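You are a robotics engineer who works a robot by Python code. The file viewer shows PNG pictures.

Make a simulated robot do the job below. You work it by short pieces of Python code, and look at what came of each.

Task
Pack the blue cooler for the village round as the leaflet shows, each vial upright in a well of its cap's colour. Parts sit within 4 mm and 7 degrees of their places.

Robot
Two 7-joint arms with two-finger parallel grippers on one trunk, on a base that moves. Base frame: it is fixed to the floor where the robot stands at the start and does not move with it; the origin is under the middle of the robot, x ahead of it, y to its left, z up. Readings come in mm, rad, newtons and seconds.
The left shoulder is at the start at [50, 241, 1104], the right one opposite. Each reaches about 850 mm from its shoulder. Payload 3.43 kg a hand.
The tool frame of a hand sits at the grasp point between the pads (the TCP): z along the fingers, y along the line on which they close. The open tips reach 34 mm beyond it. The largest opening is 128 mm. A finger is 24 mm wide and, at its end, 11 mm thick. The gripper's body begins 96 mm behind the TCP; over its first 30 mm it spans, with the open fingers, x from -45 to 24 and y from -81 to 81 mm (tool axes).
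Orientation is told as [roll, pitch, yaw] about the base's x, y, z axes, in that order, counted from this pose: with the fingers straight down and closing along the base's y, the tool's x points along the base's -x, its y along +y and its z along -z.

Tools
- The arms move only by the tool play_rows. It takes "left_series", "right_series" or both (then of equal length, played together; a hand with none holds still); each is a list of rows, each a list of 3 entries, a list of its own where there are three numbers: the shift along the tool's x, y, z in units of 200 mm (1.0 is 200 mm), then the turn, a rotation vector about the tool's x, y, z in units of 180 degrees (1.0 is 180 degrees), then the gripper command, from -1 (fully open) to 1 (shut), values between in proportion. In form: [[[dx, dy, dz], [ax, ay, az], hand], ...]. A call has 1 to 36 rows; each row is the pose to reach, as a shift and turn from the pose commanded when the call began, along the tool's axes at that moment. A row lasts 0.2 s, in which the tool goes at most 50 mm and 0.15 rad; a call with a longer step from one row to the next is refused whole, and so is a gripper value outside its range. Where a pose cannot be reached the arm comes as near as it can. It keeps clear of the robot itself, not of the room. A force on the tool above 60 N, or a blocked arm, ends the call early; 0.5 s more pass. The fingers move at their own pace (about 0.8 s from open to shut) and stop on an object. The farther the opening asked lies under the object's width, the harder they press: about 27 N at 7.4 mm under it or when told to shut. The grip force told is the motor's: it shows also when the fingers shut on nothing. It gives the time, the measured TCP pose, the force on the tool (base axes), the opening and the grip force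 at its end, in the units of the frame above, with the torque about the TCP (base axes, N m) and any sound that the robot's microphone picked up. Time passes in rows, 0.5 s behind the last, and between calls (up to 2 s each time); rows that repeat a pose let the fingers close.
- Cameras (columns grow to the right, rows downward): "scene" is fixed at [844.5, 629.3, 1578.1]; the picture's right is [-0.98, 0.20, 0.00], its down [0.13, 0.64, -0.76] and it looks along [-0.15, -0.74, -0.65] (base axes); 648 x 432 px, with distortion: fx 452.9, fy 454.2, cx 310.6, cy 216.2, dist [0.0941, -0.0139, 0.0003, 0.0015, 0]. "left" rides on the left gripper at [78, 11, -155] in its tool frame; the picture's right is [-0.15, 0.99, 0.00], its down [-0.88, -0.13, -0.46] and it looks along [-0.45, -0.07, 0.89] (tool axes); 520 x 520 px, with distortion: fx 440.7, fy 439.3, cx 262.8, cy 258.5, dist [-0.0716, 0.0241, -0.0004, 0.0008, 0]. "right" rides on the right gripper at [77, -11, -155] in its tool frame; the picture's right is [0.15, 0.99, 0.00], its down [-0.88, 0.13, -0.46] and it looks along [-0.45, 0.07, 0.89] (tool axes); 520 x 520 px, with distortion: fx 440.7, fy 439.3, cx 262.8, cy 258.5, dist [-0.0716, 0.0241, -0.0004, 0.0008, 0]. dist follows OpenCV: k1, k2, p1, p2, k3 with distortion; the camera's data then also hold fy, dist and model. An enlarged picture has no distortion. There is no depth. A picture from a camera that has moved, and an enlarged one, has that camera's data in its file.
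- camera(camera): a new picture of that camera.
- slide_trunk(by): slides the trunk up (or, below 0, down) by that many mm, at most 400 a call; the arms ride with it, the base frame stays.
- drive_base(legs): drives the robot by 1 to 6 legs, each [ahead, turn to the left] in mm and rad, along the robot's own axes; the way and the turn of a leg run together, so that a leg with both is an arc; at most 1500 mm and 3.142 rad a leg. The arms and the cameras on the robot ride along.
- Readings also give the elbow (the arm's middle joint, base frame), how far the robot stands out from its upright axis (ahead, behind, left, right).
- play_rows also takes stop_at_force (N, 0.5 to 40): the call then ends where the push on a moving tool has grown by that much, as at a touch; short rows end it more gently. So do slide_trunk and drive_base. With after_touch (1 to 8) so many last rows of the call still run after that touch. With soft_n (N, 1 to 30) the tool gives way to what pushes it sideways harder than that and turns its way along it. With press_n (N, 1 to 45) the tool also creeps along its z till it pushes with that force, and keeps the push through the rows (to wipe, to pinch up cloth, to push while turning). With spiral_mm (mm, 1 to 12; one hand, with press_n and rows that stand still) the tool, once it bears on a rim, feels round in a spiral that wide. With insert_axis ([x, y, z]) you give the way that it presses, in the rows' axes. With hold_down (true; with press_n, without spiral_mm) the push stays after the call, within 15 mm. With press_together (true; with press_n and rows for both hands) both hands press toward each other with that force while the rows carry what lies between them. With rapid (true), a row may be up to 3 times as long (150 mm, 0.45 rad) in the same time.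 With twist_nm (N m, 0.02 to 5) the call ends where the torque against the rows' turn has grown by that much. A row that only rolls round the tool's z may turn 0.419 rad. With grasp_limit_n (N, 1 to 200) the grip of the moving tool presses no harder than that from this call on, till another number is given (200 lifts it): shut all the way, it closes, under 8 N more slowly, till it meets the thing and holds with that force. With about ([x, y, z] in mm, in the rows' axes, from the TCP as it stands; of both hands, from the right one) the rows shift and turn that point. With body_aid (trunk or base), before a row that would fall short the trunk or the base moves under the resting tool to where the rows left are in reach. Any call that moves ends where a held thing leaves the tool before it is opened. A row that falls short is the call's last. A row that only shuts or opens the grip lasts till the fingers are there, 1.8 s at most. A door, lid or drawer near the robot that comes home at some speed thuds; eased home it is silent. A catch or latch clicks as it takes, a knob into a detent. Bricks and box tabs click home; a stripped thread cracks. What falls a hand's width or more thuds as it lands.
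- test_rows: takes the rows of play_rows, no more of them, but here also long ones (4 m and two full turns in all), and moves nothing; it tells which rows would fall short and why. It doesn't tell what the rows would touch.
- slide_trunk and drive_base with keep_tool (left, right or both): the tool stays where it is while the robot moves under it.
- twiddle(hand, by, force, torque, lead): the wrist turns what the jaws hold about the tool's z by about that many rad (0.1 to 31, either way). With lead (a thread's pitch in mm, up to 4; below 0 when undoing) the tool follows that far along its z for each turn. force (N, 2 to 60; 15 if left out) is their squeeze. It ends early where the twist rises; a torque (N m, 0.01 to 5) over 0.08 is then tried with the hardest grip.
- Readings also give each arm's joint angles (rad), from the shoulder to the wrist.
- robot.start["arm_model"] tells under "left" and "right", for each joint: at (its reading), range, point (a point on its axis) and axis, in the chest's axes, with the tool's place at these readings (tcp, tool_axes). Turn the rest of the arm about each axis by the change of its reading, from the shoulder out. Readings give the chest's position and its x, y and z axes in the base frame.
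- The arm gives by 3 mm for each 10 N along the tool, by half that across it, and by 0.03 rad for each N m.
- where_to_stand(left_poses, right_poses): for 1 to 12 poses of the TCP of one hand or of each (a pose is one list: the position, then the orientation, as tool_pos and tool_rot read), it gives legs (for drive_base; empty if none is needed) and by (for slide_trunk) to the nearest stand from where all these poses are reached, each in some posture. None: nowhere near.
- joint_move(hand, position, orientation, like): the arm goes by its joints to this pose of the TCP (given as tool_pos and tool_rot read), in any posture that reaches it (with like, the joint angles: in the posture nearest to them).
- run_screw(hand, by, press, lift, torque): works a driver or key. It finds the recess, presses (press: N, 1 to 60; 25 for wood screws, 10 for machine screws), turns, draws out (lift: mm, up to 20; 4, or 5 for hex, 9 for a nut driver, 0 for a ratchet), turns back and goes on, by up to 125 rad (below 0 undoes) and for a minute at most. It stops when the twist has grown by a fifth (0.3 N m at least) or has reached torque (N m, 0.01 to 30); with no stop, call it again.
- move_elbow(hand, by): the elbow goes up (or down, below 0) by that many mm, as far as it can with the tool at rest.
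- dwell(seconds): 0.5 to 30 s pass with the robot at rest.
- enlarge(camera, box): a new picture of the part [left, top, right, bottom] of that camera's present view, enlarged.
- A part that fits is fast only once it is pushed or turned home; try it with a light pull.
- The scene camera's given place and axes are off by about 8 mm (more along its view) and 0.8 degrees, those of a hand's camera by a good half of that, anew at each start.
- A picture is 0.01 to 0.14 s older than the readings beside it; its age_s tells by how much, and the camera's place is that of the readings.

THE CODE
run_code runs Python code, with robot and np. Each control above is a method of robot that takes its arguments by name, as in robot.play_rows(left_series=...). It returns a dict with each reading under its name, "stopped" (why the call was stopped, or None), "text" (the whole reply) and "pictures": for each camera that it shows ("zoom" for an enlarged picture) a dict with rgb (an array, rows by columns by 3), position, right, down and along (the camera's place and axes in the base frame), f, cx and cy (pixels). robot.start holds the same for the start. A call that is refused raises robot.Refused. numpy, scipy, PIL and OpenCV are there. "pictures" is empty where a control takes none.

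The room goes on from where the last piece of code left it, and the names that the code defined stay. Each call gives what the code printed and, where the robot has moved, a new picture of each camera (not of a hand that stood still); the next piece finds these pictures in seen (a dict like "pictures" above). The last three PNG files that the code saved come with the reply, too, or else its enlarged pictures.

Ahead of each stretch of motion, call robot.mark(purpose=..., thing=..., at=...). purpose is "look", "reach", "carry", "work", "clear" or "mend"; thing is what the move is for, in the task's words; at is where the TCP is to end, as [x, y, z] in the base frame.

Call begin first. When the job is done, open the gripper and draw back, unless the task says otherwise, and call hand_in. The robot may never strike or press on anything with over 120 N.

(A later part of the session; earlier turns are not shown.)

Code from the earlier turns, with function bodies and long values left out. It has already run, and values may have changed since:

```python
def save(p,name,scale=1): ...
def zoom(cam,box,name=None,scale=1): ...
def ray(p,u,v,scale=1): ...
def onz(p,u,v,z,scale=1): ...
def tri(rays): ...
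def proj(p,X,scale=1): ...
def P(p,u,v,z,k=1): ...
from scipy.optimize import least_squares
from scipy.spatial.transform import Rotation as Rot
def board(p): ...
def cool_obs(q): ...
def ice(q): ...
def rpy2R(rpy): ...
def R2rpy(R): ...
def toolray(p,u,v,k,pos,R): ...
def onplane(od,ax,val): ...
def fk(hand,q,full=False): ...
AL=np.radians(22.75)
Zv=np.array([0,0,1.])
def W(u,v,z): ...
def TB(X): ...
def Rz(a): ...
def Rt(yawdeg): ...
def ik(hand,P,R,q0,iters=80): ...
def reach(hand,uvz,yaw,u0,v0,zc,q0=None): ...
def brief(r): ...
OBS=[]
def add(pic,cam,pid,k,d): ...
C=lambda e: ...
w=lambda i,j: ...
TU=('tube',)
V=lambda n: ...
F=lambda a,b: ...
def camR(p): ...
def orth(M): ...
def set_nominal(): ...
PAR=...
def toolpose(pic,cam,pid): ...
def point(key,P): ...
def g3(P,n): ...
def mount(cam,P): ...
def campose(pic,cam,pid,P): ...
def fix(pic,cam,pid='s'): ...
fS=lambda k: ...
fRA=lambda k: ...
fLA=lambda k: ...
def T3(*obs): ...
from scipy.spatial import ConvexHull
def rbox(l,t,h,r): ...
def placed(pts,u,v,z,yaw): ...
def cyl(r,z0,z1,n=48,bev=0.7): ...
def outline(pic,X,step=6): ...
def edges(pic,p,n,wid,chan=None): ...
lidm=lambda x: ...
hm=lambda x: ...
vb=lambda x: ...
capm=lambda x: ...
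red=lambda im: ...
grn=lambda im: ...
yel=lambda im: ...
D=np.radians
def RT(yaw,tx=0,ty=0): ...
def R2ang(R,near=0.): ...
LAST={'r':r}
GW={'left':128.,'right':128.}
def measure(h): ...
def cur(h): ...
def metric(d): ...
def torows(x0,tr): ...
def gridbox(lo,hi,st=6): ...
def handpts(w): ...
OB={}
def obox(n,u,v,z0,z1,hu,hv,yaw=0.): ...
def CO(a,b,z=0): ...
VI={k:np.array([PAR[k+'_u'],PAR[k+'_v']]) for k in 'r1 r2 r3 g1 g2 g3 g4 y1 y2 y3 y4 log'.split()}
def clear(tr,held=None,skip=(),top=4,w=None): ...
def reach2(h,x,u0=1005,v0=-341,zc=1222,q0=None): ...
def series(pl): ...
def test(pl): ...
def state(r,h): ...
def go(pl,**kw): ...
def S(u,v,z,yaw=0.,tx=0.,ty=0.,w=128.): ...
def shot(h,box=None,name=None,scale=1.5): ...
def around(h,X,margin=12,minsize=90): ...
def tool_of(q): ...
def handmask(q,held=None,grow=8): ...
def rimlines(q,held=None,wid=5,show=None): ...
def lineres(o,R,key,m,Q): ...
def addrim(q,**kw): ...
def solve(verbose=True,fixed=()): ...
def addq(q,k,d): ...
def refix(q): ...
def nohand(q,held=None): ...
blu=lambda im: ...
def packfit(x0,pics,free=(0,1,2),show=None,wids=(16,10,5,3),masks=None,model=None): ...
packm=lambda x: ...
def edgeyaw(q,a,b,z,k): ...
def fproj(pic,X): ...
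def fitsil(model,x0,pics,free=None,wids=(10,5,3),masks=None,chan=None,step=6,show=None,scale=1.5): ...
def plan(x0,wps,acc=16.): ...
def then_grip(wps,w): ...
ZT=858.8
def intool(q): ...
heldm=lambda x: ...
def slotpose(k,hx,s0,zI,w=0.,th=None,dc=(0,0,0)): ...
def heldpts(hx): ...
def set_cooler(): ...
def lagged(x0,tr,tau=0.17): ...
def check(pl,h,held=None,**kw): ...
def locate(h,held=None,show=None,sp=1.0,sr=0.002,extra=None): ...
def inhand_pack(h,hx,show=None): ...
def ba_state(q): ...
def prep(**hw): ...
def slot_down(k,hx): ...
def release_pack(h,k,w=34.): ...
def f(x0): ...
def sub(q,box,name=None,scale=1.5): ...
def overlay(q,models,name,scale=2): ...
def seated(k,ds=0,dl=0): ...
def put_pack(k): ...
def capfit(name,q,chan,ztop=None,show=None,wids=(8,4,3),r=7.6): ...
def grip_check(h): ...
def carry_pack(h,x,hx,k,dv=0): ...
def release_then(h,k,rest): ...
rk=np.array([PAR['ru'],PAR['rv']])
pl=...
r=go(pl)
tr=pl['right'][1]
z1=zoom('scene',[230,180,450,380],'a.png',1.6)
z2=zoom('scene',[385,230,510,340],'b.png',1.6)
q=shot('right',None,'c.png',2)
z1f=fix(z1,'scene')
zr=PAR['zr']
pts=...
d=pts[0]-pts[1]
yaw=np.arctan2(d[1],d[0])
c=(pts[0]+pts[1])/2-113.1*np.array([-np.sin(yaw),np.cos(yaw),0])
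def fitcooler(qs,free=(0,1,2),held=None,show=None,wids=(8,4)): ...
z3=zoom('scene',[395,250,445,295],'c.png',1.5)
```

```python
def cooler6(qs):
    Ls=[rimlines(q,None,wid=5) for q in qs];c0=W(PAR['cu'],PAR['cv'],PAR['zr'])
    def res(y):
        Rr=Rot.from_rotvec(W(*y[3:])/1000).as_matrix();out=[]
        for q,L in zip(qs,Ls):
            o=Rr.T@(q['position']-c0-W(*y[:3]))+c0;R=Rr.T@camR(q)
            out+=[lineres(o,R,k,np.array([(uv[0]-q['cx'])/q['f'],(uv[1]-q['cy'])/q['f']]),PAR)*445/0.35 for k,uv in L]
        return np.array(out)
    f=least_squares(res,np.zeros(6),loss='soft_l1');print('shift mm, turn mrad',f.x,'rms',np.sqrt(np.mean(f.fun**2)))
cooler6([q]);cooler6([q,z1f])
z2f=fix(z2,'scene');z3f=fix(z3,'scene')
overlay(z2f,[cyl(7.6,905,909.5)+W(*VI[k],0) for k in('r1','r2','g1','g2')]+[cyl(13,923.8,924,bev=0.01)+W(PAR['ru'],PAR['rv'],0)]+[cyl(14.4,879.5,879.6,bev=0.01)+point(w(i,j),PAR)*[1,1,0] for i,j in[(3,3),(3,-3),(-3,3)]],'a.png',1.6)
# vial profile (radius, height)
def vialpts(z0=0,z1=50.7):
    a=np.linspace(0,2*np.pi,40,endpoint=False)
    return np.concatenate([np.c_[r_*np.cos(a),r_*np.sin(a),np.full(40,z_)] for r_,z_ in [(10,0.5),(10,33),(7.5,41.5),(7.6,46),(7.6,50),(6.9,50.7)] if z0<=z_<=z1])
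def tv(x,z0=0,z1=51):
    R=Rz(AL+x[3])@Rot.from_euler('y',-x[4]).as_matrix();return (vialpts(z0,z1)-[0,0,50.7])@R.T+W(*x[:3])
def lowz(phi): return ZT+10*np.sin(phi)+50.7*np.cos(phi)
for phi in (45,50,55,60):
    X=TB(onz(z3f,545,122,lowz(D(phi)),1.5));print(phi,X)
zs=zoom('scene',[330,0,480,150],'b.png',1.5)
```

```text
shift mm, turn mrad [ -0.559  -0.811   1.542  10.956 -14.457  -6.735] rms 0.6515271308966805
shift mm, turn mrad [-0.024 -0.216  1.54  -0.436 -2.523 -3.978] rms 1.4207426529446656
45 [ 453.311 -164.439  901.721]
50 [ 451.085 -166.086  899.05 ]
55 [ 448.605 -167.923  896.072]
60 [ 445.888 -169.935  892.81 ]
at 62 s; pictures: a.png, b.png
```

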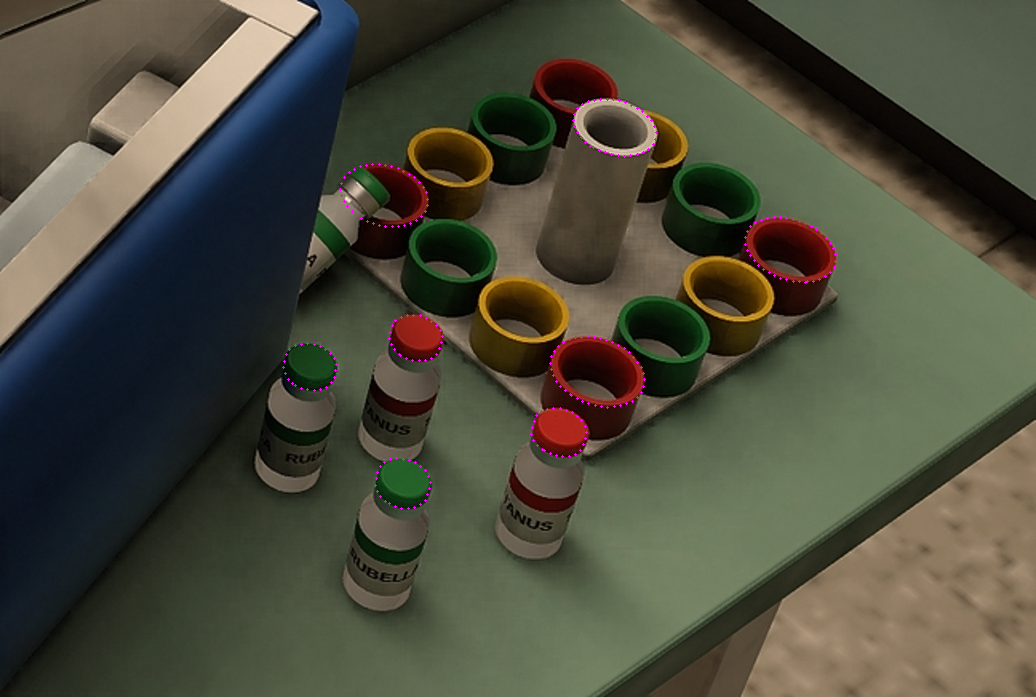

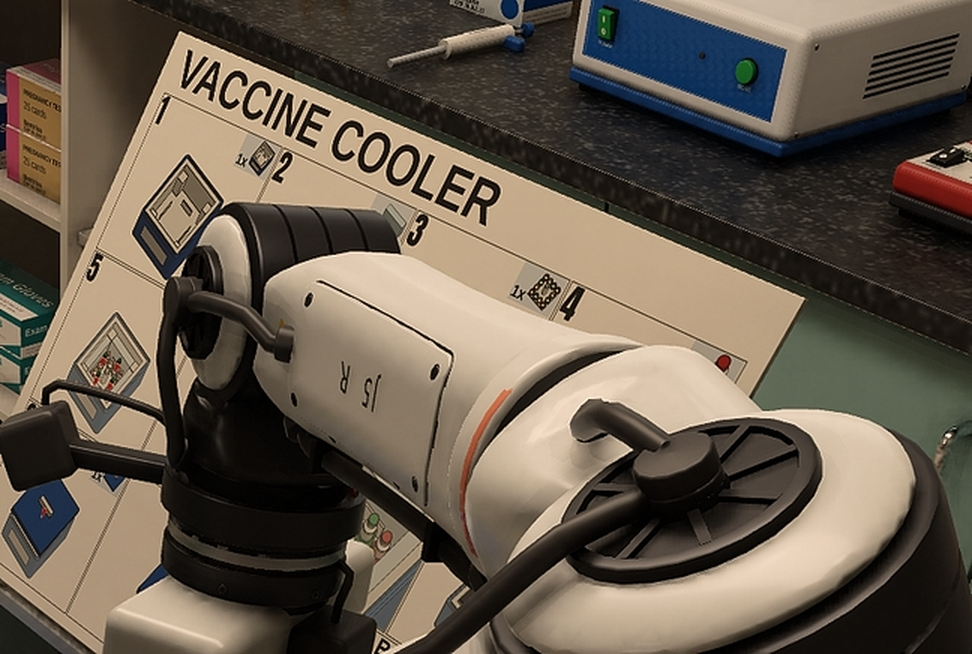

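```python
def tv2(y,z0=0,z1=51): return tv([y[0],y[1],lowz(y[3]),y[2],y[3]],z0,z1)
# hand-picked outline points in the 1.5x close picture: cap/crimp hull and body hull
capE=np.array([(510,87),(545,100),(577,158),(570,178),(530,207),(458,131),(480,105)],float)
bodyE=np.array([(420,158),(486,272),(440,318),(400,355),(378,374)],float)
def hres(pic,X,E,k): eq=ConvexHull(fproj(pic,X)).equations;E=(E+.5)/k-.5;return (E@eq[:,:2].T+eq[:,2]).max(1)
f=least_squares(lambda y:np.r_[hres(z3f,tv2(y,41,51),capE,1.5),hres(z3f,tv2(y,0,34),bodyE,1.5)],[448,-168,0.1,D(55)],x_scale='jac',loss='soft_l1');yG=f.x;print(yG,np.degrees(yG[2:]),f.fun.round(1))
overlay(z3f,[tv2(yG,41,51),tv2(yG,0,34)],'a.png',1.5)
def g3grasp(y,beta=D(38),rho=D(15),s=26.,back=0.,w=40.):
    a=np.array([-np.sin(y[3])*np.cos(y[2]),-np.sin(y[3])*np.sin(y[2]),np.cos(y[3])]);top=np.array([y[0],y[1],lowz(y[3])])
    m=Zv-a*a[2];m/=np.linalg.norm(m);side=np.cross(a,m);side*=np.sign(side[1]);m=m*np.cos(rho)+side*np.sin(rho)
    z=-(np.cos(beta)*a+np.sin(beta)*m);yy=np.cross(a,m);yy*=-np.sign(yy[1]);xx=np.cross(yy,z)
    R=np.stack([W(*xx),W(*yy),W(*z)],1);P=top-a*(50.7-s)-z*(34-8+back)
    return np.r_[P,R2ang(R),w],a
for k in('inR','inF'): del OB[k]
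put_pack('R');put_pack('F');OB.pop('g3',None)
def qnow(h): return np.array(LAST['r'][h+'_joint angles'])
def reach3(h,x): 
    q_,e=reach2(h,[*x[:3],*np.degrees(x[3:6])],q0=qnow(h));return round(e,1),q_.round(2)
for rho in (10,20):
    g,a=g3grasp(yG,rho=D(rho));print(g[:3],np.degrees(g[3:6]),clear([g],top=6),reach3('right',g));g,a=g3grasp(yG,rho=D(rho),back=70);print(clear([g]),reach3('right',g))
for u,v,yw in [(590,-50,40),(590,-50,60),(610,-55,45),(585,-45,25)]:
    R=RT(D(yw),0,D(-38));P=np.array([u,v,ZT+26])-TB(R[:,2])*26;x_=np.r_[P,D(yw),0,D(-38),20];print(u,v,yw,TB(R[:,2]),clear([x_]),reach3('right',x_))
```

```text
[ 443.535 -172.207    0.03     1.137] [ 1.725 65.124] [ 0.8  5.3  0.   3.7  1.9  0.5  1.5 -0.6 -0.5  0.7  0.3 -0.5]
[ 453.898 -169.114  901.729] [ 8.13  -9.4   26.557] [('stand', (-4.7, 0, 'hand')), ('rack', (-2.1, 0, 'hand')), ('table', (3.5, 0, 'hand')), ('board', (8.4, 0, 'hand')), ('tube', (16.2, 0, 'hand')), ('wallB', (16.6, 0, 'hand'))] (np.float64(9.5), array([ 1.35,  0.14, -1.39,  0.4 , -1.57,  1.85, -2.98]))
[('board', (15.0, 0, 'hand')), ('tube', (18.1, 0, 'hand')), ('stand', (25.2, 0, 'hand')), ('rack', (43.7, 0, 'hand'))] (np.float64(27.9), array([ 1.46,  0.13, -1.37,  0.36, -1.57,  1.93, -2.98]))
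[ 453.514 -166.429  901.074] [ 14.592 -18.682  24.854] [('rack', (-5.8, 0, 'hand')), ('table', (-0.6, 0, 'hand')), ('stand', (4.3, 0, 'hand')), ('tube', (10.1, 0, 'hand')), ('wallB', (18.1, 0, 'hand')), ('wallR', (18.1, 0, 'hand'))] (np.float64(25.0), array([ 1.29,  0.28, -1.25,  0.63, -1.57,  1.85, -2.98]))
[('tube', (12.4, 0, 'hand')), ('stand', (33.3, 0, 'hand')), ('board', (37.7, 0, 'hand')), ('rack', (37.8, 0, 'hand'))] (np.float64(42.7), array([ 1.4 ,  0.27, -1.22,  0.58, -1.57,  1.93, -2.98]))
590 -50 40 [-0.472 -0.396 -0.788] [('wallR', (9.4, 0, 'hand')), ('table', (13.1, 0, 'hand')), ('wallF', (21.5, 0, 'hand')), ('g1', (22.4, 0, 'hand'))] (np.float64(0.0), array([-0.4 ,  1.8 , -0.24,  2.2 , -1.92,  0.26, -2.98]))
590 -50 60 [-0.308 -0.533 -0.788] [('table', (13.1, 0, 'hand')), ('g1', (17.1, 0, 'hand')), ('wallR', (36.2, 0, 'hand')), ('wallF', (40.0, 0, 'hand'))] (np.float64(78.2), array([ 1.91,  1.39, -2.55,  2.2 , -2.18,  0.39, -2.98]))
610 -55 45 [-0.435 -0.435 -0.788] [('wallR', (4.9, 0, 'hand')), ('wallF', (9.5, 0, 'hand')), ('table', (13.1, 0, 'hand')), ('g1', (37.2, 0, 'hand'))] (np.float64(0.0), array([-0.49,  2.02, -0.3 ,  2.22, -2.39,  0.02, -2.49]))
585 -45 25 [-0.558 -0.26  -0.788] [('wallR', (0.1, 0, 'hand')), ('wallF', (7.5, 0, 'hand')), ('table', (13.1, 0, 'hand')), ('g1', (24.8, 0, 'hand'))] (np.float64(0.0), array([ 1.74,  1.6 , -2.27,  2.31, -2.36,  0.6 , -2.5 ]))
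at 62 s; pictures: a.png
```

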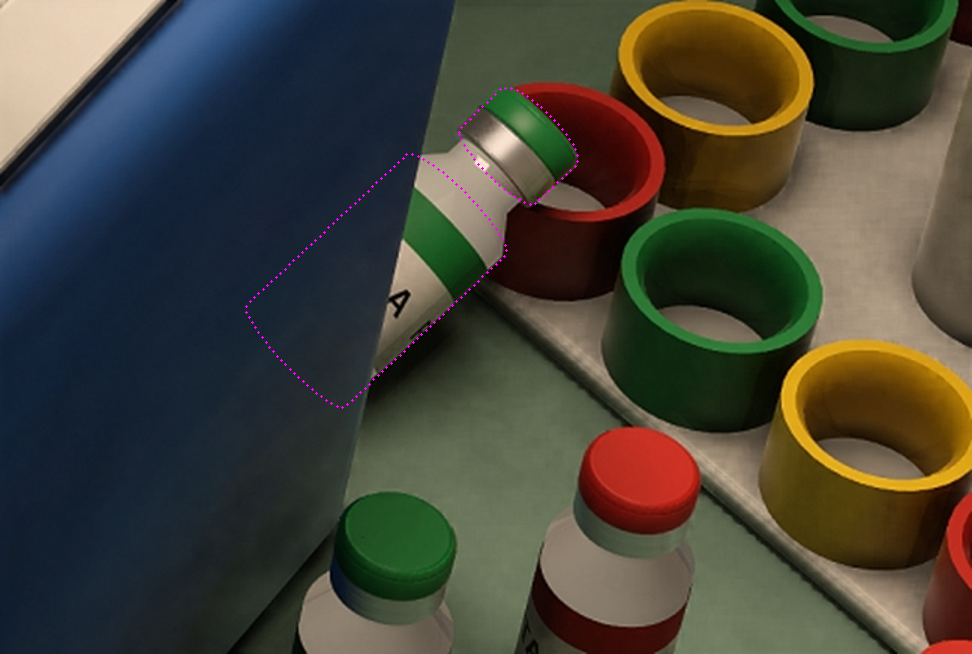

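```python
def g3grasp(y,beta=D(53),rho=D(10),s=24.,back=0.,w=36.,deep=8.):
    a=np.array([-np.sin(y[3])*np.cos(y[2]),-np.sin(y[3])*np.sin(y[2]),np.cos(y[3])]);top=np.array([y[0],y[1],lowz(y[3])])
    m=Zv-a*a[2];m/=np.linalg.norm(m);side=np.cross(a,m);side*=np.sign(side[1]);m=m*np.cos(rho)+side*np.sin(rho)
    z=-(np.cos(beta)*a+np.sin(beta)*m);yy=np.cross(a,m);yy*=np.sign(yy[1]);xx=np.cross(yy,z)
    R=np.stack([W(*xx),W(*yy),W(*z)],1);P=top-a*(50.7-s)-z*(34-deep+back)
    return np.r_[P,R2ang(R,-np.pi),w],a
del OB['rack']
def set_rack(u,v,yaw,z0):
    obox('plate',u,v,z0,z0+3,61,61,yaw);obox('tube',u,v,z0,z0+65,13,13,yaw)
    for i in(-3,-1,1,3):
        for j in(-3,-1,1,3):
            if 3 in(abs(i),abs(j)):
                c=Rz(yaw)@[i*15.5,j*15.5,0];obox('well%d%d'%(i,j),u+c[0],v+c[1],z0,z0+20.8,13.5,13.5,yaw)
set_rack(PAR['ru'],PAR['rv'],PAR['ryaw'],ZT)
for beta in (50,55):
  for rho in (8,13):
    g,a=g3grasp(yG,D(beta),D(rho));print(beta,rho,g[:3].round(),np.degrees(g[3:6]).round(),clear([g],top=5),reach3('right',g));g,a=g3grasp(yG,D(beta),D(rho),back=70);print('    ',clear([g]),reach3('right',g))
for u,v,yw in [(600,-55,-90),(600,-55,-110),(600,-55,-130)]:
    R=RT(D(yw),0,D(53));P=np.array([u,v,ZT+24])-TB(R[:,2])*26;x_=np.r_[P,D(yw),0,D(53),30];print(u,v,yw,TB(R[:,2]),clear([x_]),reach3('right',x_))
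```

```text
50 8 [ 461. -169.  903.] [-174.    7.  -15.] [('board', (1.6, 0, 'hand')), ('well3-1', (1.7, 0, 'hand')), ('well3-3', (4.7, 0, 'hand')), ('plate', (5.0, 0, 'hand')), ('table', (5.6, 0, 'hand'))] (np.float64(0.0), array([ 1.59,  0.37, -1.99,  0.94, -1.07,  1.43,  0.39]))
     [('board', (6.5, 0, 'hand')), ('stand', (27.9, 0, 'hand')), ('wallB', (34.0, 0, 'hand')), ('wallR', (34.0, 0, 'hand'))] (np.float64(0.0), array([ 1.71,  0.33, -2.03,  0.84, -0.98,  1.55,  0.33]))
50 13 [ 461. -167.  903.] [-171.   12.  -14.] [('well3-1', (0.0, 0, 'hand')), ('table', (3.5, 0, 'hand')), ('plate', (3.8, 0, 'hand')), ('well3-3', (3.9, 0, 'hand')), ('board', (10.3, 0, 'hand'))] (np.float64(0.0), array([ 1.59,  0.39, -2.02,  0.93, -0.99,  1.41,  0.28]))
     [('board', (19.6, 0, 'hand')), ('tube', (32.6, 0, 'hand')), ('stand', (33.5, 0, 'hand')), ('wallB', (36.1, 0, 'hand'))] (np.float64(0.0), array([ 1.69,  0.36, -2.02,  0.83, -0.94,  1.55,  0.24]))
55 8 [ 463. -169.  903.] [-174.    7.  -10.] [('board', (1.3, 0, 'hand')), ('well3-1', (2.0, 0, 'hand')), ('plate', (4.6, 0, 'hand')), ('well3-3', (5.1, 0, 'hand')), ('wallB', (5.5, 0, 'hand'))] (np.float64(0.0), array([ 1.65,  0.43, -2.05,  1.11, -1.09,  1.3 ,  0.46]))
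     [('board', (7.1, 0, 'hand')), ('wallB', (28.7, 0, 'hand')), ('wallR', (28.7, 0, 'hand')), ('stand', (28.9, 0, 'hand'))] (np.float64(0.0), array([ 1.76,  0.44, -2.03,  1.07, -1.04,  1.43,  0.44]))
55 13 [ 463. -167.  903.] [-172.   12.   -9.] [('well3-1', (1.0, 0, 'hand')), ('plate', (2.9, 0, 'hand')), ('well3-3', (4.2, 0, 'hand')), ('table', (4.4, 0, 'hand')), ('wallB', (5.4, 0, 'hand'))] (np.float64(0.0), array([ 1.62,  0.48, -1.99,  1.1 , -1.08,  1.3 ,  0.37]))
     [('board', (19.7, 0, 'hand')), ('wallB', (31.0, 0, 'hand')), ('wallR', (31.0, 0, 'hand')), ('stand', (34.5, 0, 'hand'))] (np.float64(0.0), array([ 1.75,  0.48, -2.02,  1.06, -0.99,  1.41,  0.34]))
600 -55 -90 [ 0.    -0.799 -0.602] [('table', (10.4, 0, 'hand')), ('g1', (25.5, 0, 'hand')), ('wallR', (40.3, 0, 'hand')), ('g2', (50.0, 0, 'hand'))] (np.float64(0.0), array([ 1.46,  1.32, -2.04,  1.52, -0.48,  1.07, -1.94]))
600 -55 -110 [-0.273 -0.75  -0.602] [('table', (10.4, 0, 'hand')), ('g1', (22.4, 0, 'hand')), ('wallR', (34.4, 0, 'hand')), ('g2', (55.8, 0, 'hand'))] (np.float64(0.0), array([ 1.63,  1.51, -2.25,  1.8 , -0.48,  0.7 , -1.77]))
600 -55 -130 [-0.513 -0.612 -0.602] [('table', (10.4, 0, 'hand')), ('g1', (24.5, 0, 'hand')), ('log', (25.7, 0, 'hand')), ('wallR', (31.8, 0, 'hand'))] (np.float64(0.0), array([ 1.79,  1.7 , -2.43,  2.06, -0.78,  0.33, -1.36]))
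at 62 s; pictures: none, as the robot has not moved
```

```python
gp=dict(beta=D(52),rho=D(14),s=19.,deep=6.)
g,a=g3grasp(yG,w=32,**gp);print(clear([g],top=6))
hv,a=g3grasp(yG,back=70,w=32,**gp);print(hv[:3],np.degrees(hv[3:6]))
x=cur('right');print(x[:3],np.degrees(x[3:6]))
mid=hv.copy();mid[:3]=[470,-125,1085];mid[3]=D(-160);mid[5]*=0.5
pl=prep(right=(x,[(S(600,-150,1100,D(-105),D(10),0,w=32),50,45),(mid,40,45),(hv,0,30)]))
check(pl,'right',top=6,w=50);test(pl)
print([reach3('right',x_) for x_ in pl['right'][1][::4]])
```

```text
[('table', (3.7, 0, 'hand')), ('well3-1', (3.9, 0, 'hand')), ('well3-3', (6.4, 0, 'hand')), ('plate', (7.5, 0, 'hand')), ('wallB', (7.7, 0, 'hand')), ('wallR', (7.7, 0, 'hand'))]
[ 448.512 -153.366  969.224] [-170.898   12.777  -12.253]
[ 646.662 -218.869 1083.29 ] [-64.305  11.321   0.715]
right [('wallB', (11.3, 77, 'hand')), ('wallR', (11.3, 77, 'hand')), ('board', (22.0, 84, 'hand')), ('stand', (28.4, 43, 'hand')), ('r2', (31.4, 43, 'hand')), ('tube', (37.2, 43, 'hand'))]
rows 19 | every row is in reach
[(np.float64(0.0), array([ 2.13,  0.56, -1.93,  1.91, -0.98,  1.51, -0.76])), (np.float64(0.0), array([ 2.19,  0.69, -2.01,  1.86, -0.97,  1.51, -0.51])), (np.float64(0.0), array([ 2.16,  0.71, -2.07,  1.66, -0.96,  1.53, -0.22])), (np.float64(0.0), array([ 2.07,  0.6 , -2.1 ,  1.3 , -0.9 ,  1.54,  0.06])), (np.float64(0.0), array([ 1.81,  0.48, -2.05,  1.04, -0.93,  1.49,  0.25]))]
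at 62 s; pictures: scene
```

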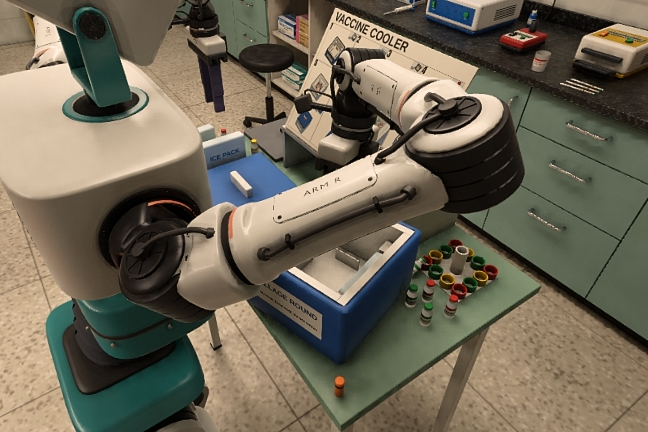

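```python
robot.mark(purpose='mend',thing='green vial',at=W(*g[:3]).tolist())
r=robot.dwell(seconds=0.5);LAST['r']=r;print(state(r,'right'),r['right_grip_width'],r['right_contact_force'])
x=cur('right');print(x[:3],np.degrees(x[3:6]))
q=shot('right');z1f=fix(zoom('scene',[230,180,450,380]),'scene');fitcooler([q]);fitcooler([q,z1f]);cooler6([q])
for k in('inR','inF'): put_pack(k[-1])
mid[:3]=[455,-120,1085]
pl=prep(right=(x,[(S(600,-150,1100,D(-105),D(10),0,w=32),50,45),(mid,40,45),(hv,0,30)]))
check(pl,'right',top=4,w=36)
r=go(pl)
```

```text
[ 646.991 -217.847 1081.6    -63.785   10.656    0.864] 69.3 [0.2, 0.2, -1.4]
[ 647.807 -218.037 1081.395] [-63.874  10.599   0.853]
cooler [ 649.681 -233.723    0.304 1009.238] 17.405460786685257 [7] rms 1.61
cooler [ 649.624 -233.594    0.306 1009.238] 17.524128054323306 [7, 4] rms 1.46
shift mm, turn mrad [-0.102 -0.42   0.591  3.769 -5.101 -5.334] rms 0.5695246186720474
right [('wallB', (17.2, 77, 'hand')), ('wallR', (17.2, 77, 'hand')), ('board', (22.1, 87, 'hand')), ('r2', (33.9, 38, 'hand'))]
stopped: None ['time: 67.0', "right joints allow a turn about the tool's z of: [2.793, -3.316]", 'stops so far: 1, the hardest at 63 N']
right at [ 448.769 -152.943  969.6   -170.794   12.693  -12.364] err [ 0.257  0.423  0.376  0.104 -0.085 -0.111] F [-0.538  0.009  0.1  ] M [-0.012 -0.028  0.   ] w 32.2 0.1 q [1.765, 0.384, -2.149, 0.93, -0.836, 1.449, 0.225]
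at 67 s; pictures: scene, right, 145_zoom.png, 146_zoom.png
```

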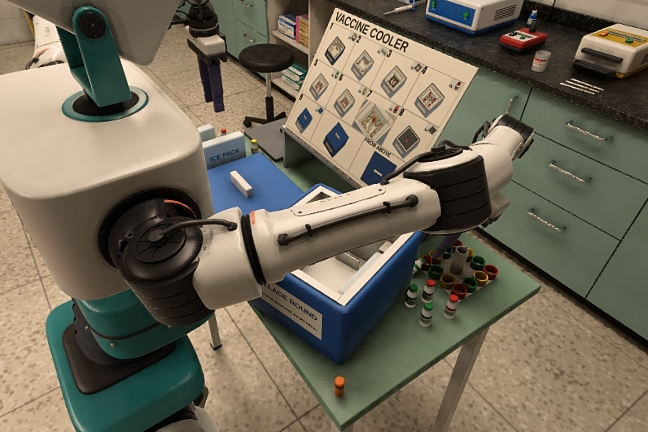

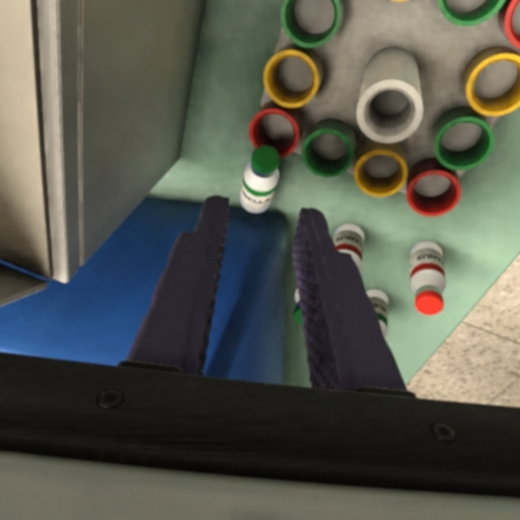

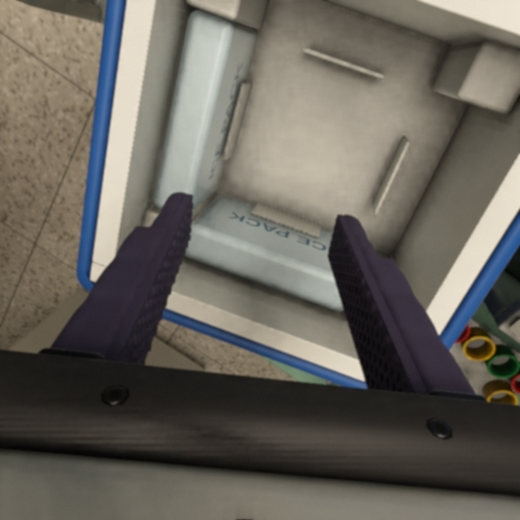

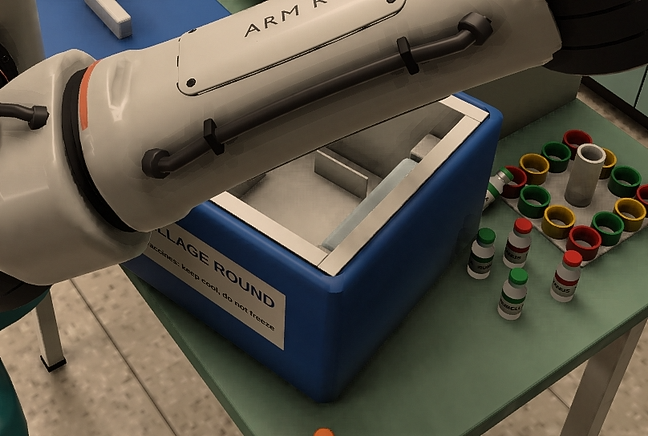

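```python
x=cur('right');print(x[:3],np.degrees(x[3:6]))
g1_=shot('right',[200,115,320,235]);overlay(g1_,[tv2(yG,41,51),tv2(yG,0,34)],'a.png')
g2_=shot('right',[240,0,520,280],'b.png',2)
def wellring(i,j,r=14.4): return cyl(r,PAR['zw']-0.01,PAR['zw'],bev=0.001)+point(w(i,j),PAR)*[1,1,0]
overlay(g2_,[wellring(i,j) for i,j in[(3,3),(3,1),(3,-1),(3,-3),(1,3),(1,-3),(-1,3),(-1,-3)]]+[cyl(13,PAR['zt']-.01,PAR['zt'],bev=.001)+W(PAR['ru'],PAR['rv'],0)],'b.png')
print(cur('right')-x)
```

```text
[ 449.116 -154.013  969.587] [-170.911   12.618  -12.394]
[0. 0. 0. 0. 0. 0. 0.]
at 67 s; pictures: a.png, b.png
```

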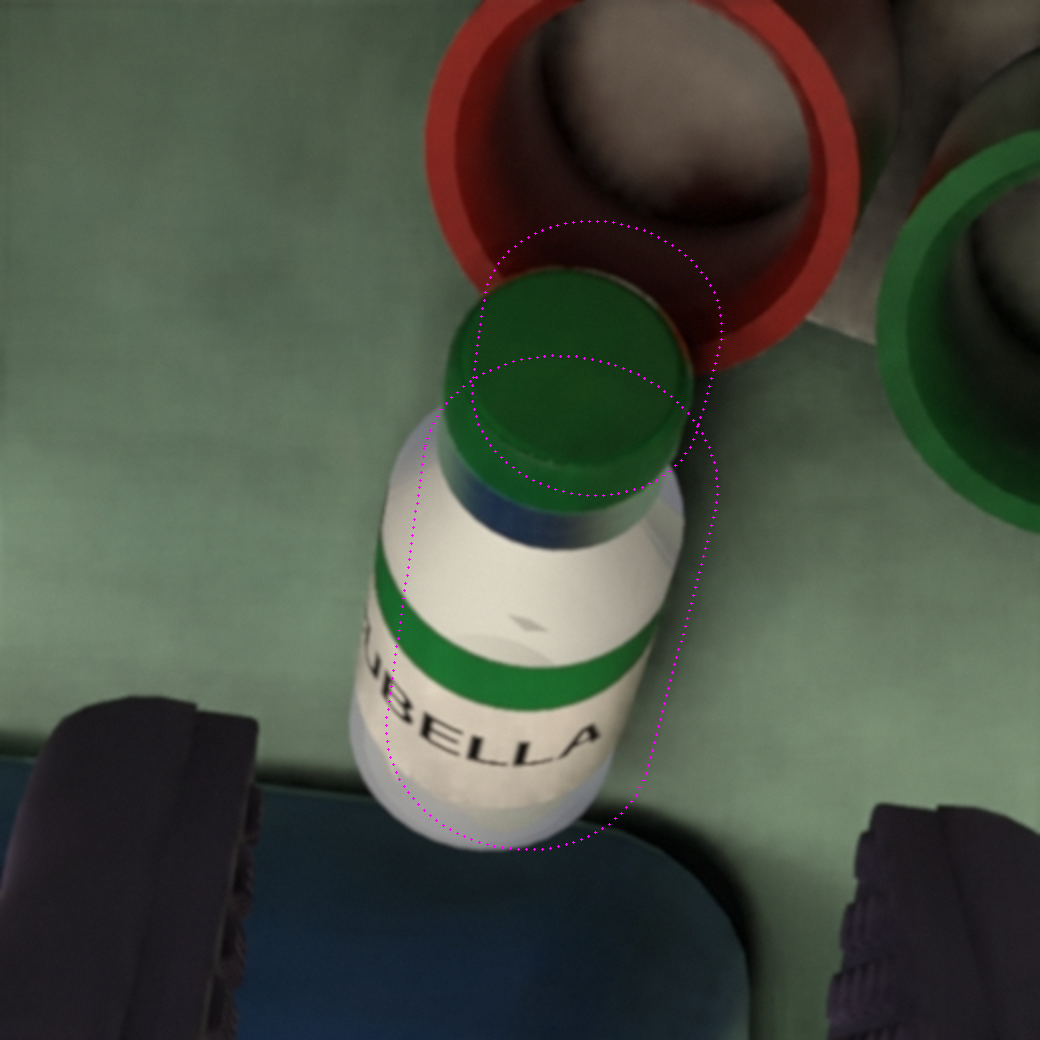

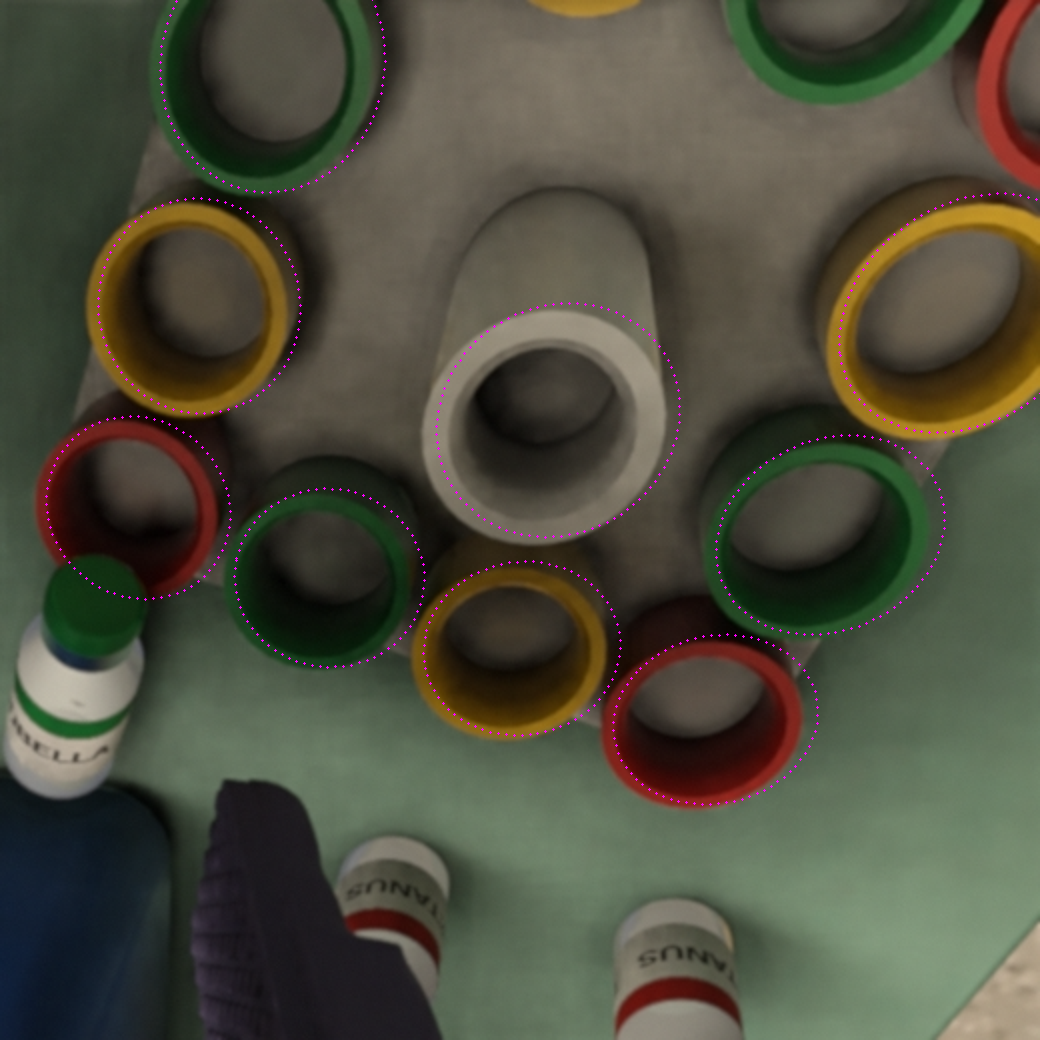

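```python
def relocate(q,pts,k,others=(),sp=1.5,sr=0.002):
    h=q['cam'];p0,Rm0=tool_of(q);t,Rm=mount(h,PAR)
    def pose(y): return p0+y[:3],Rot.from_rotvec(y[3:]/1000).as_matrix()@Rm0
    def cam(y): p,R=pose(y);Rc=R@Rm;return dict(position=p+R@t,right=Rc[:,0],down=Rc[:,1],along=Rc[:,2])
    X=np.array([a for a,b in pts]);uv=(np.array([b for a,b in pts],float)+.5)/k-.5
    f=least_squares(lambda y:np.r_[((fproj(dict(q,**cam(y)),X)-uv)*445/q['f']/0.4).ravel(),y[:3]/sp,y[3:]/1000/sr],np.zeros(6),loss='soft_l1')
    for o in (q,*others): o.update(cam(f.x))
    p,R=pose(f.x);print('relocate',TB(f.x[:3]),f.x[3:],'rms %.2f'%np.sqrt(np.mean(f.fun[:-6]**2)));return np.r_[TB(p),R2ang(R,D(45) if h=='left' else D(-90)),GW[h]]
x=relocate(g2_,[(point(w(i,j),PAR),uv) for (i,j),uv in {(3,-3):(128,509),(3,-1):(319,581),(3,1):(510,652),(3,3):(702,724),(1,3):(816,540),(1,-3):(188,310)}.items()]+[(point(TU,PAR),(544,427))],2,[g1_])
capH=np.array([(565,267),(480,293),(445,380),(692,380),(660,305),(555,548)],float);bodyH=np.array([(381,530),(352,700),(400,815),(490,850),(590,810),(640,690),(684,530)],float)
f=least_squares(lambda y:np.r_[hres(z3f,tv2(y,41,51),capE[[0,2,3,4,5,6]],1.5)*.5,hres(z3f,tv2(y,0,34),bodyE,1.5)*.5,hres(g1_,tv2(y,41,51),capH,2),hres(g1_,tv2(y,0,34),bodyH,2)],yG,x_scale='jac',loss='soft_l1');yG=f.x;print(yG,np.degrees(yG[2:]),f.fun.round(1))
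overlay(g1_,[tv2(yG,41,51),tv2(yG,0,34)],'a.png')
g,a=g3grasp(yG,w=32,**gp);print(g[:3],np.degrees(g[3:6]),x[:3],np.degrees(x[3:6]));print(clear([g],top=7))
```

```text
relocate [-0.548  1.257 -0.025] [0.548 0.092 2.825] rms 0.45
[ 445.625 -171.42    -0.009    1.06 ] [-0.519 60.728] [-0.8  1.2  3.9  2.8 -0.1 -1.4  0.5  1.8  2.4  2.2  1.7 -0.4  1.6  1.3
  0.4  0.5  2.8  1.9  2.4 -0.5  0.1  0.   1.  -0.7]
[ 468.755 -166.292  903.917] [-172.715   12.222   -7.864] [ 448.568 -152.756  969.562] [-170.754   12.589  -12.406]
[('wallB', (-1.5, 0, 'hand')), ('wallR', (-1.5, 0, 'hand')), ('table', (5.7, 0, 'hand')), ('well3-1', (6.8, 0, 'hand')), ('well3-3', (8.4, 0, 'hand')), ('plate', (8.6, 0, 'hand')), ('board', (11.5, 0, 'hand'))]
at 67 s; pictures: a.png
```

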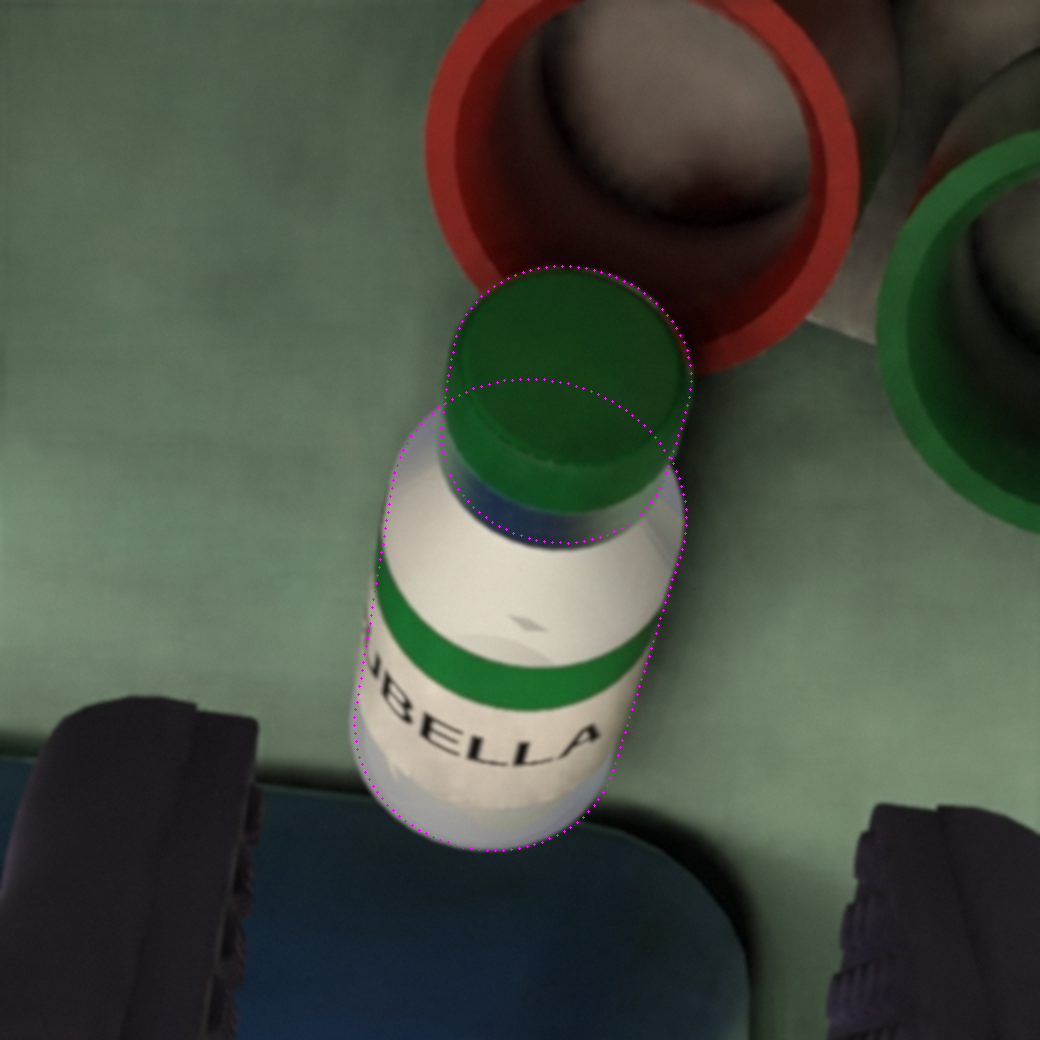

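```python
gp=dict(beta=D(47),rho=D(14),s=21.,deep=6.)
g,a=g3grasp(yG,w=32,**gp);g2b,_=g3grasp(yG,w=32,back=35,**gp)
pl=prep(right=(x,then_grip([(g2b,12,14),(g,0,12)],15.5)));print(clear(pl['right'][1][:-1],top=6))
if clear(pl['right'][1][:-1])[0][1][0]>3:
    r=go(pl,stop_at_force=4)
    xg=cur('right');z=shot('right',[200,130,330,260],'a.png',2)
```

```text
[('well3-1', (4.4, 5, 'hand')), ('table', (5.7, 5, 'hand')), ('well3-3', (6.1, 5, 'hand')), ('plate', (7.6, 5, 'hand')), ('wallB', (8.5, 5, 'hand')), ('wallR', (8.5, 5, 'hand'))]
stopped: None ['time: 71.0', "right joints allow a turn about the tool's z of: [2.793, -3.316]", 'stops so far: 1, the hardest at 63 N']
right at [ 464.316 -166.293  905.8   -172.107   12.287  -12.704] err [-0.319  0.345  1.339  0.07   0.001  0.084] F [-0.622  0.586  0.   ] M [ 0.002  0.032 -0.03 ] w 18.9 10.0 q [1.669, 0.384, -2.162, 0.998, -0.876, 1.309, 0.281]
at 71 s; pictures: scene, right, a.png
```

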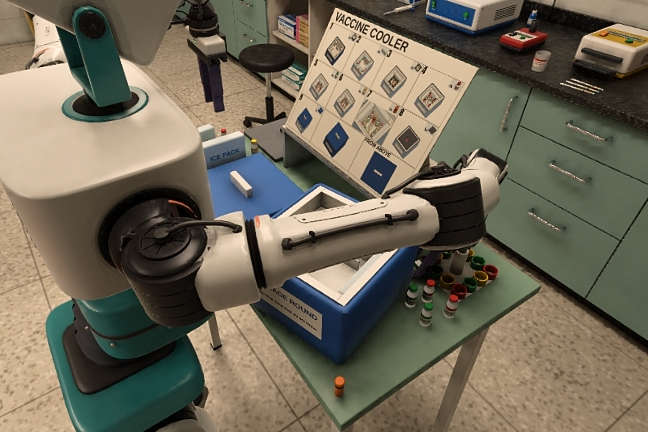

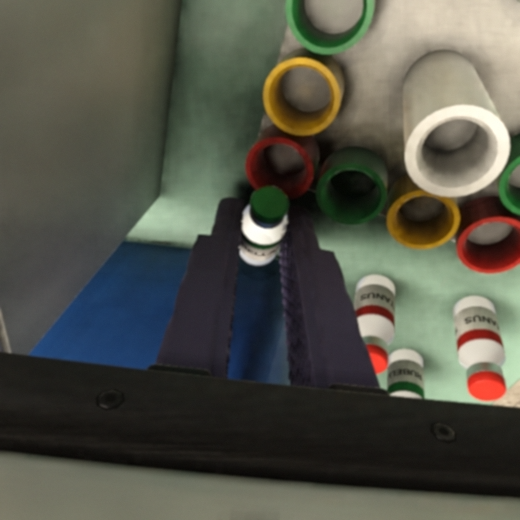

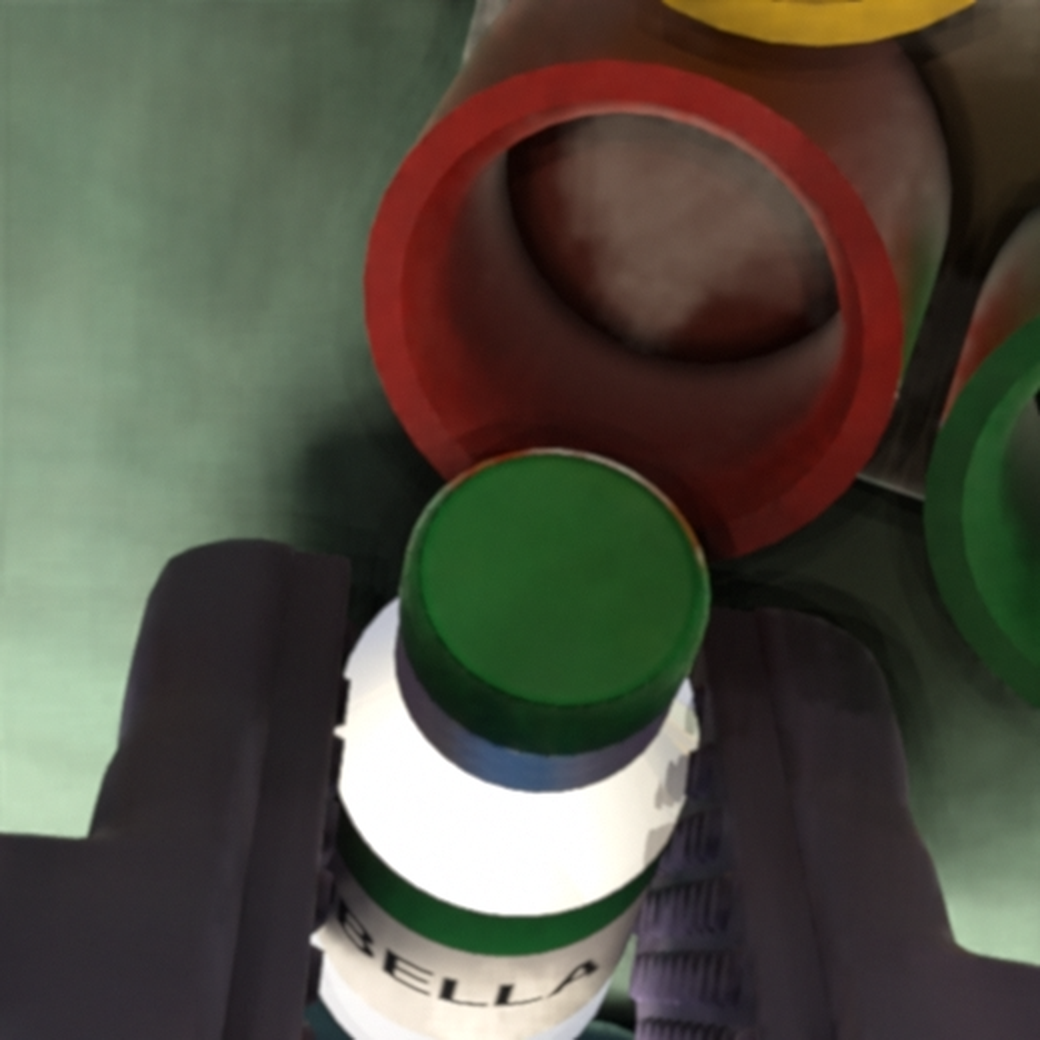

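```python
Rg=RT(*g[3:6]);vt=(tv2(yG)-W(*g[:3]))@Rg   # vial points in the tool
at=Rg.T@W(*a);base_t=Rg.T@(W(yG[0],yG[1],lowz(yG[3]))-W(*a)*50.7-W(*g[:3]));print(at,base_t)
it=intool(z);overlay(it,[(tv2(yG,41,51)-W(*g[:3]))@Rg,(tv2(yG,0,34)-W(*g[:3]))@Rg],'a.png')
def upright(u,v,zb_,yaw,w):
    R=RT(yaw,0,gp['beta']);return np.r_[np.array([u,v,zb_])-TB(R@base_t),yaw,0,gp['beta'],w]
print(TB(RT(D(-100),0,gp['beta'])@at))
SP=np.array([600.,-55.]);up1,_=g3grasp(yG,w=15.5,back=60,**gp);up1[0]-=3
dn=upright(*SP,ZT+8,D(-100),15.5);ab=dn.copy();ab[2]+=75
m=(up1+ab)/2;m[:3]=[490,-60,1000]
pl=prep(right=(xg,[(up1,25,30),(m,45,45),(ab,35,45),(dn,0,22)]));check(pl,'right',vt,w=19,top=7);test(pl)
print([reach3('right',x_) for x_ in pl['right'][1][::5]])
```

```text
[ 0.731  0.    -0.682] [-15.358  -0.     42.322]
[-0. -0.  1.]
right [('table', (1.6, 0, 'held')), ('well3-3', (2.3, 0, 'held')), ('well3-1', (4.7, 2, 'hand')), ('wallB', (5.1, 0, 'held')), ('wallR', (5.1, 0, 'held')), ('plate', (8.7, 46, 'hand')), ('board', (10.4, 46, 'hand'))]
rows 20 | every row is in reach
[(np.float64(0.0), array([ 1.69,  0.4 , -2.16,  1.01, -0.88,  1.32,  0.29])), (np.float64(0.0), array([ 1.86,  0.68, -2.08,  1.37, -1.11,  1.27,  0.14])), (np.float64(0.0), array([ 1.92,  1.16, -2.04,  1.77, -1.24,  1.06, -0.37])), (np.float64(0.0), array([ 1.77,  1.52, -2.01,  1.85, -0.85,  1.01, -1.31]))]
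at 71 s; pictures: scene, a.png
```

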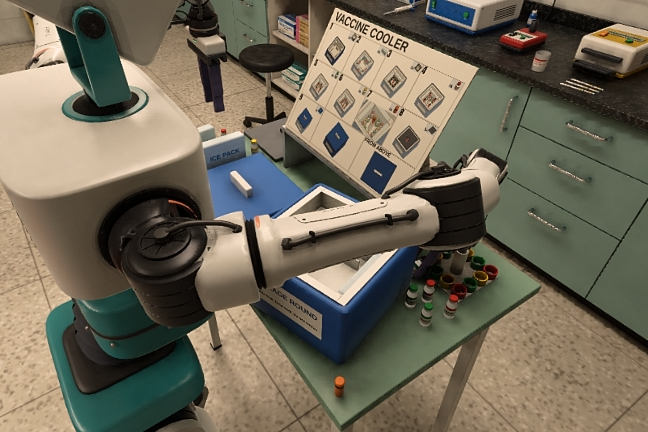

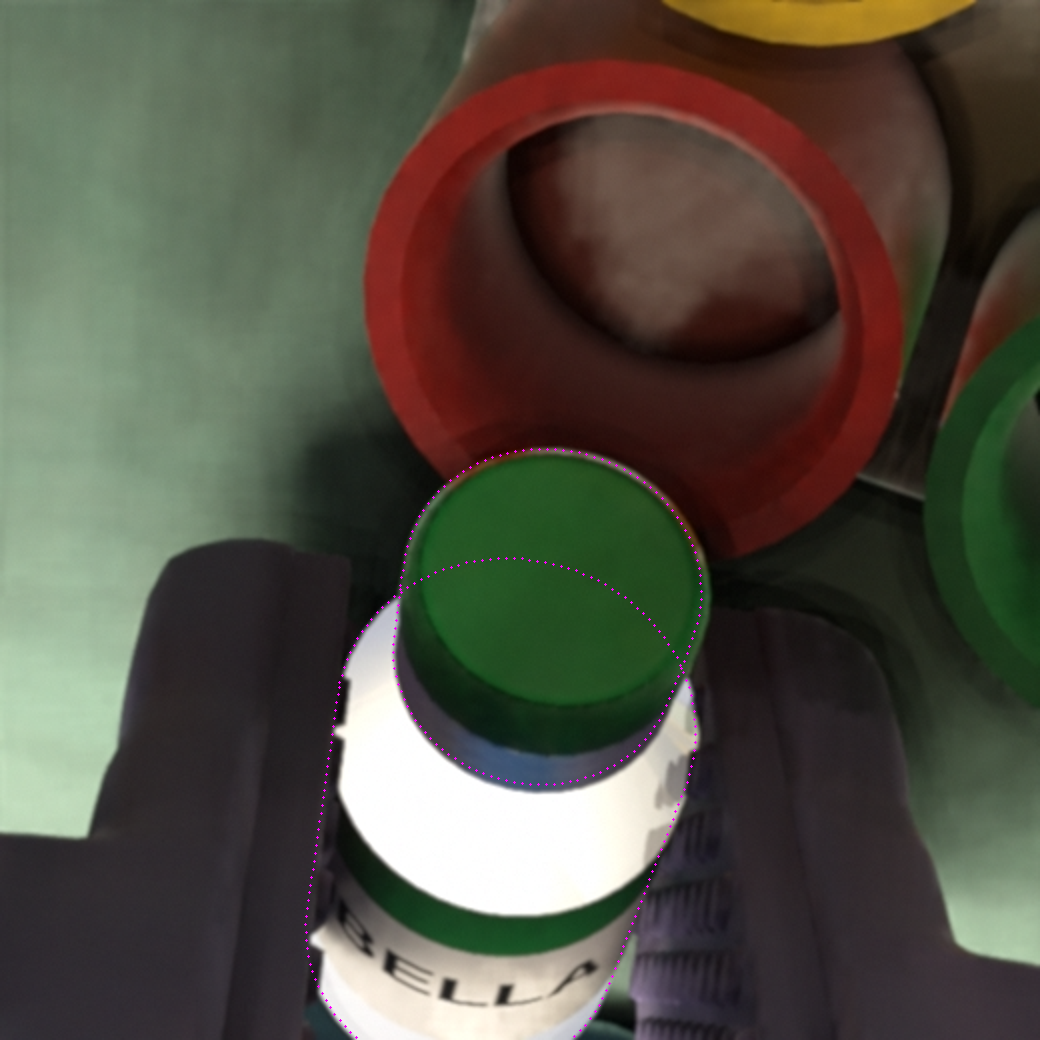

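```python
robot.mark(purpose='mend',thing='green vial',at=W(*upright(*SP,ZT,D(-100),15.5)[:3]).tolist())
r=go(pl)
x=cur('right');z=shot('right',[200,130,330,260]);overlay(intool(z),[(tv2(yG,41,51)-W(*g[:3]))@Rg,(tv2(yG,0,34)-W(*g[:3]))@Rg],'a.png',1.5)
z2=zoom('scene',[345,280,455,360],'b.png',1.5)
```

```text
stopped: None ['time: 75.4', "right joints allow a turn about the tool's z of: [4.712, -1.396]", 'stops so far: 1, the hardest at 63 N']
right at [603.562 -34.379 904.7   -99.994   0.044  47.212] err [ 0.006  0.455 -2.196  0.006  0.044  0.212] F [ 0.006 -0.762 -0.9  ] M [ 0.007 -0.035  0.01 ] w 18.9 11.1 q [1.618, 1.421, -2.135, 1.723, -0.656, 0.871, -1.663]
at 75 s; pictures: scene, right, a.png, b.png
```

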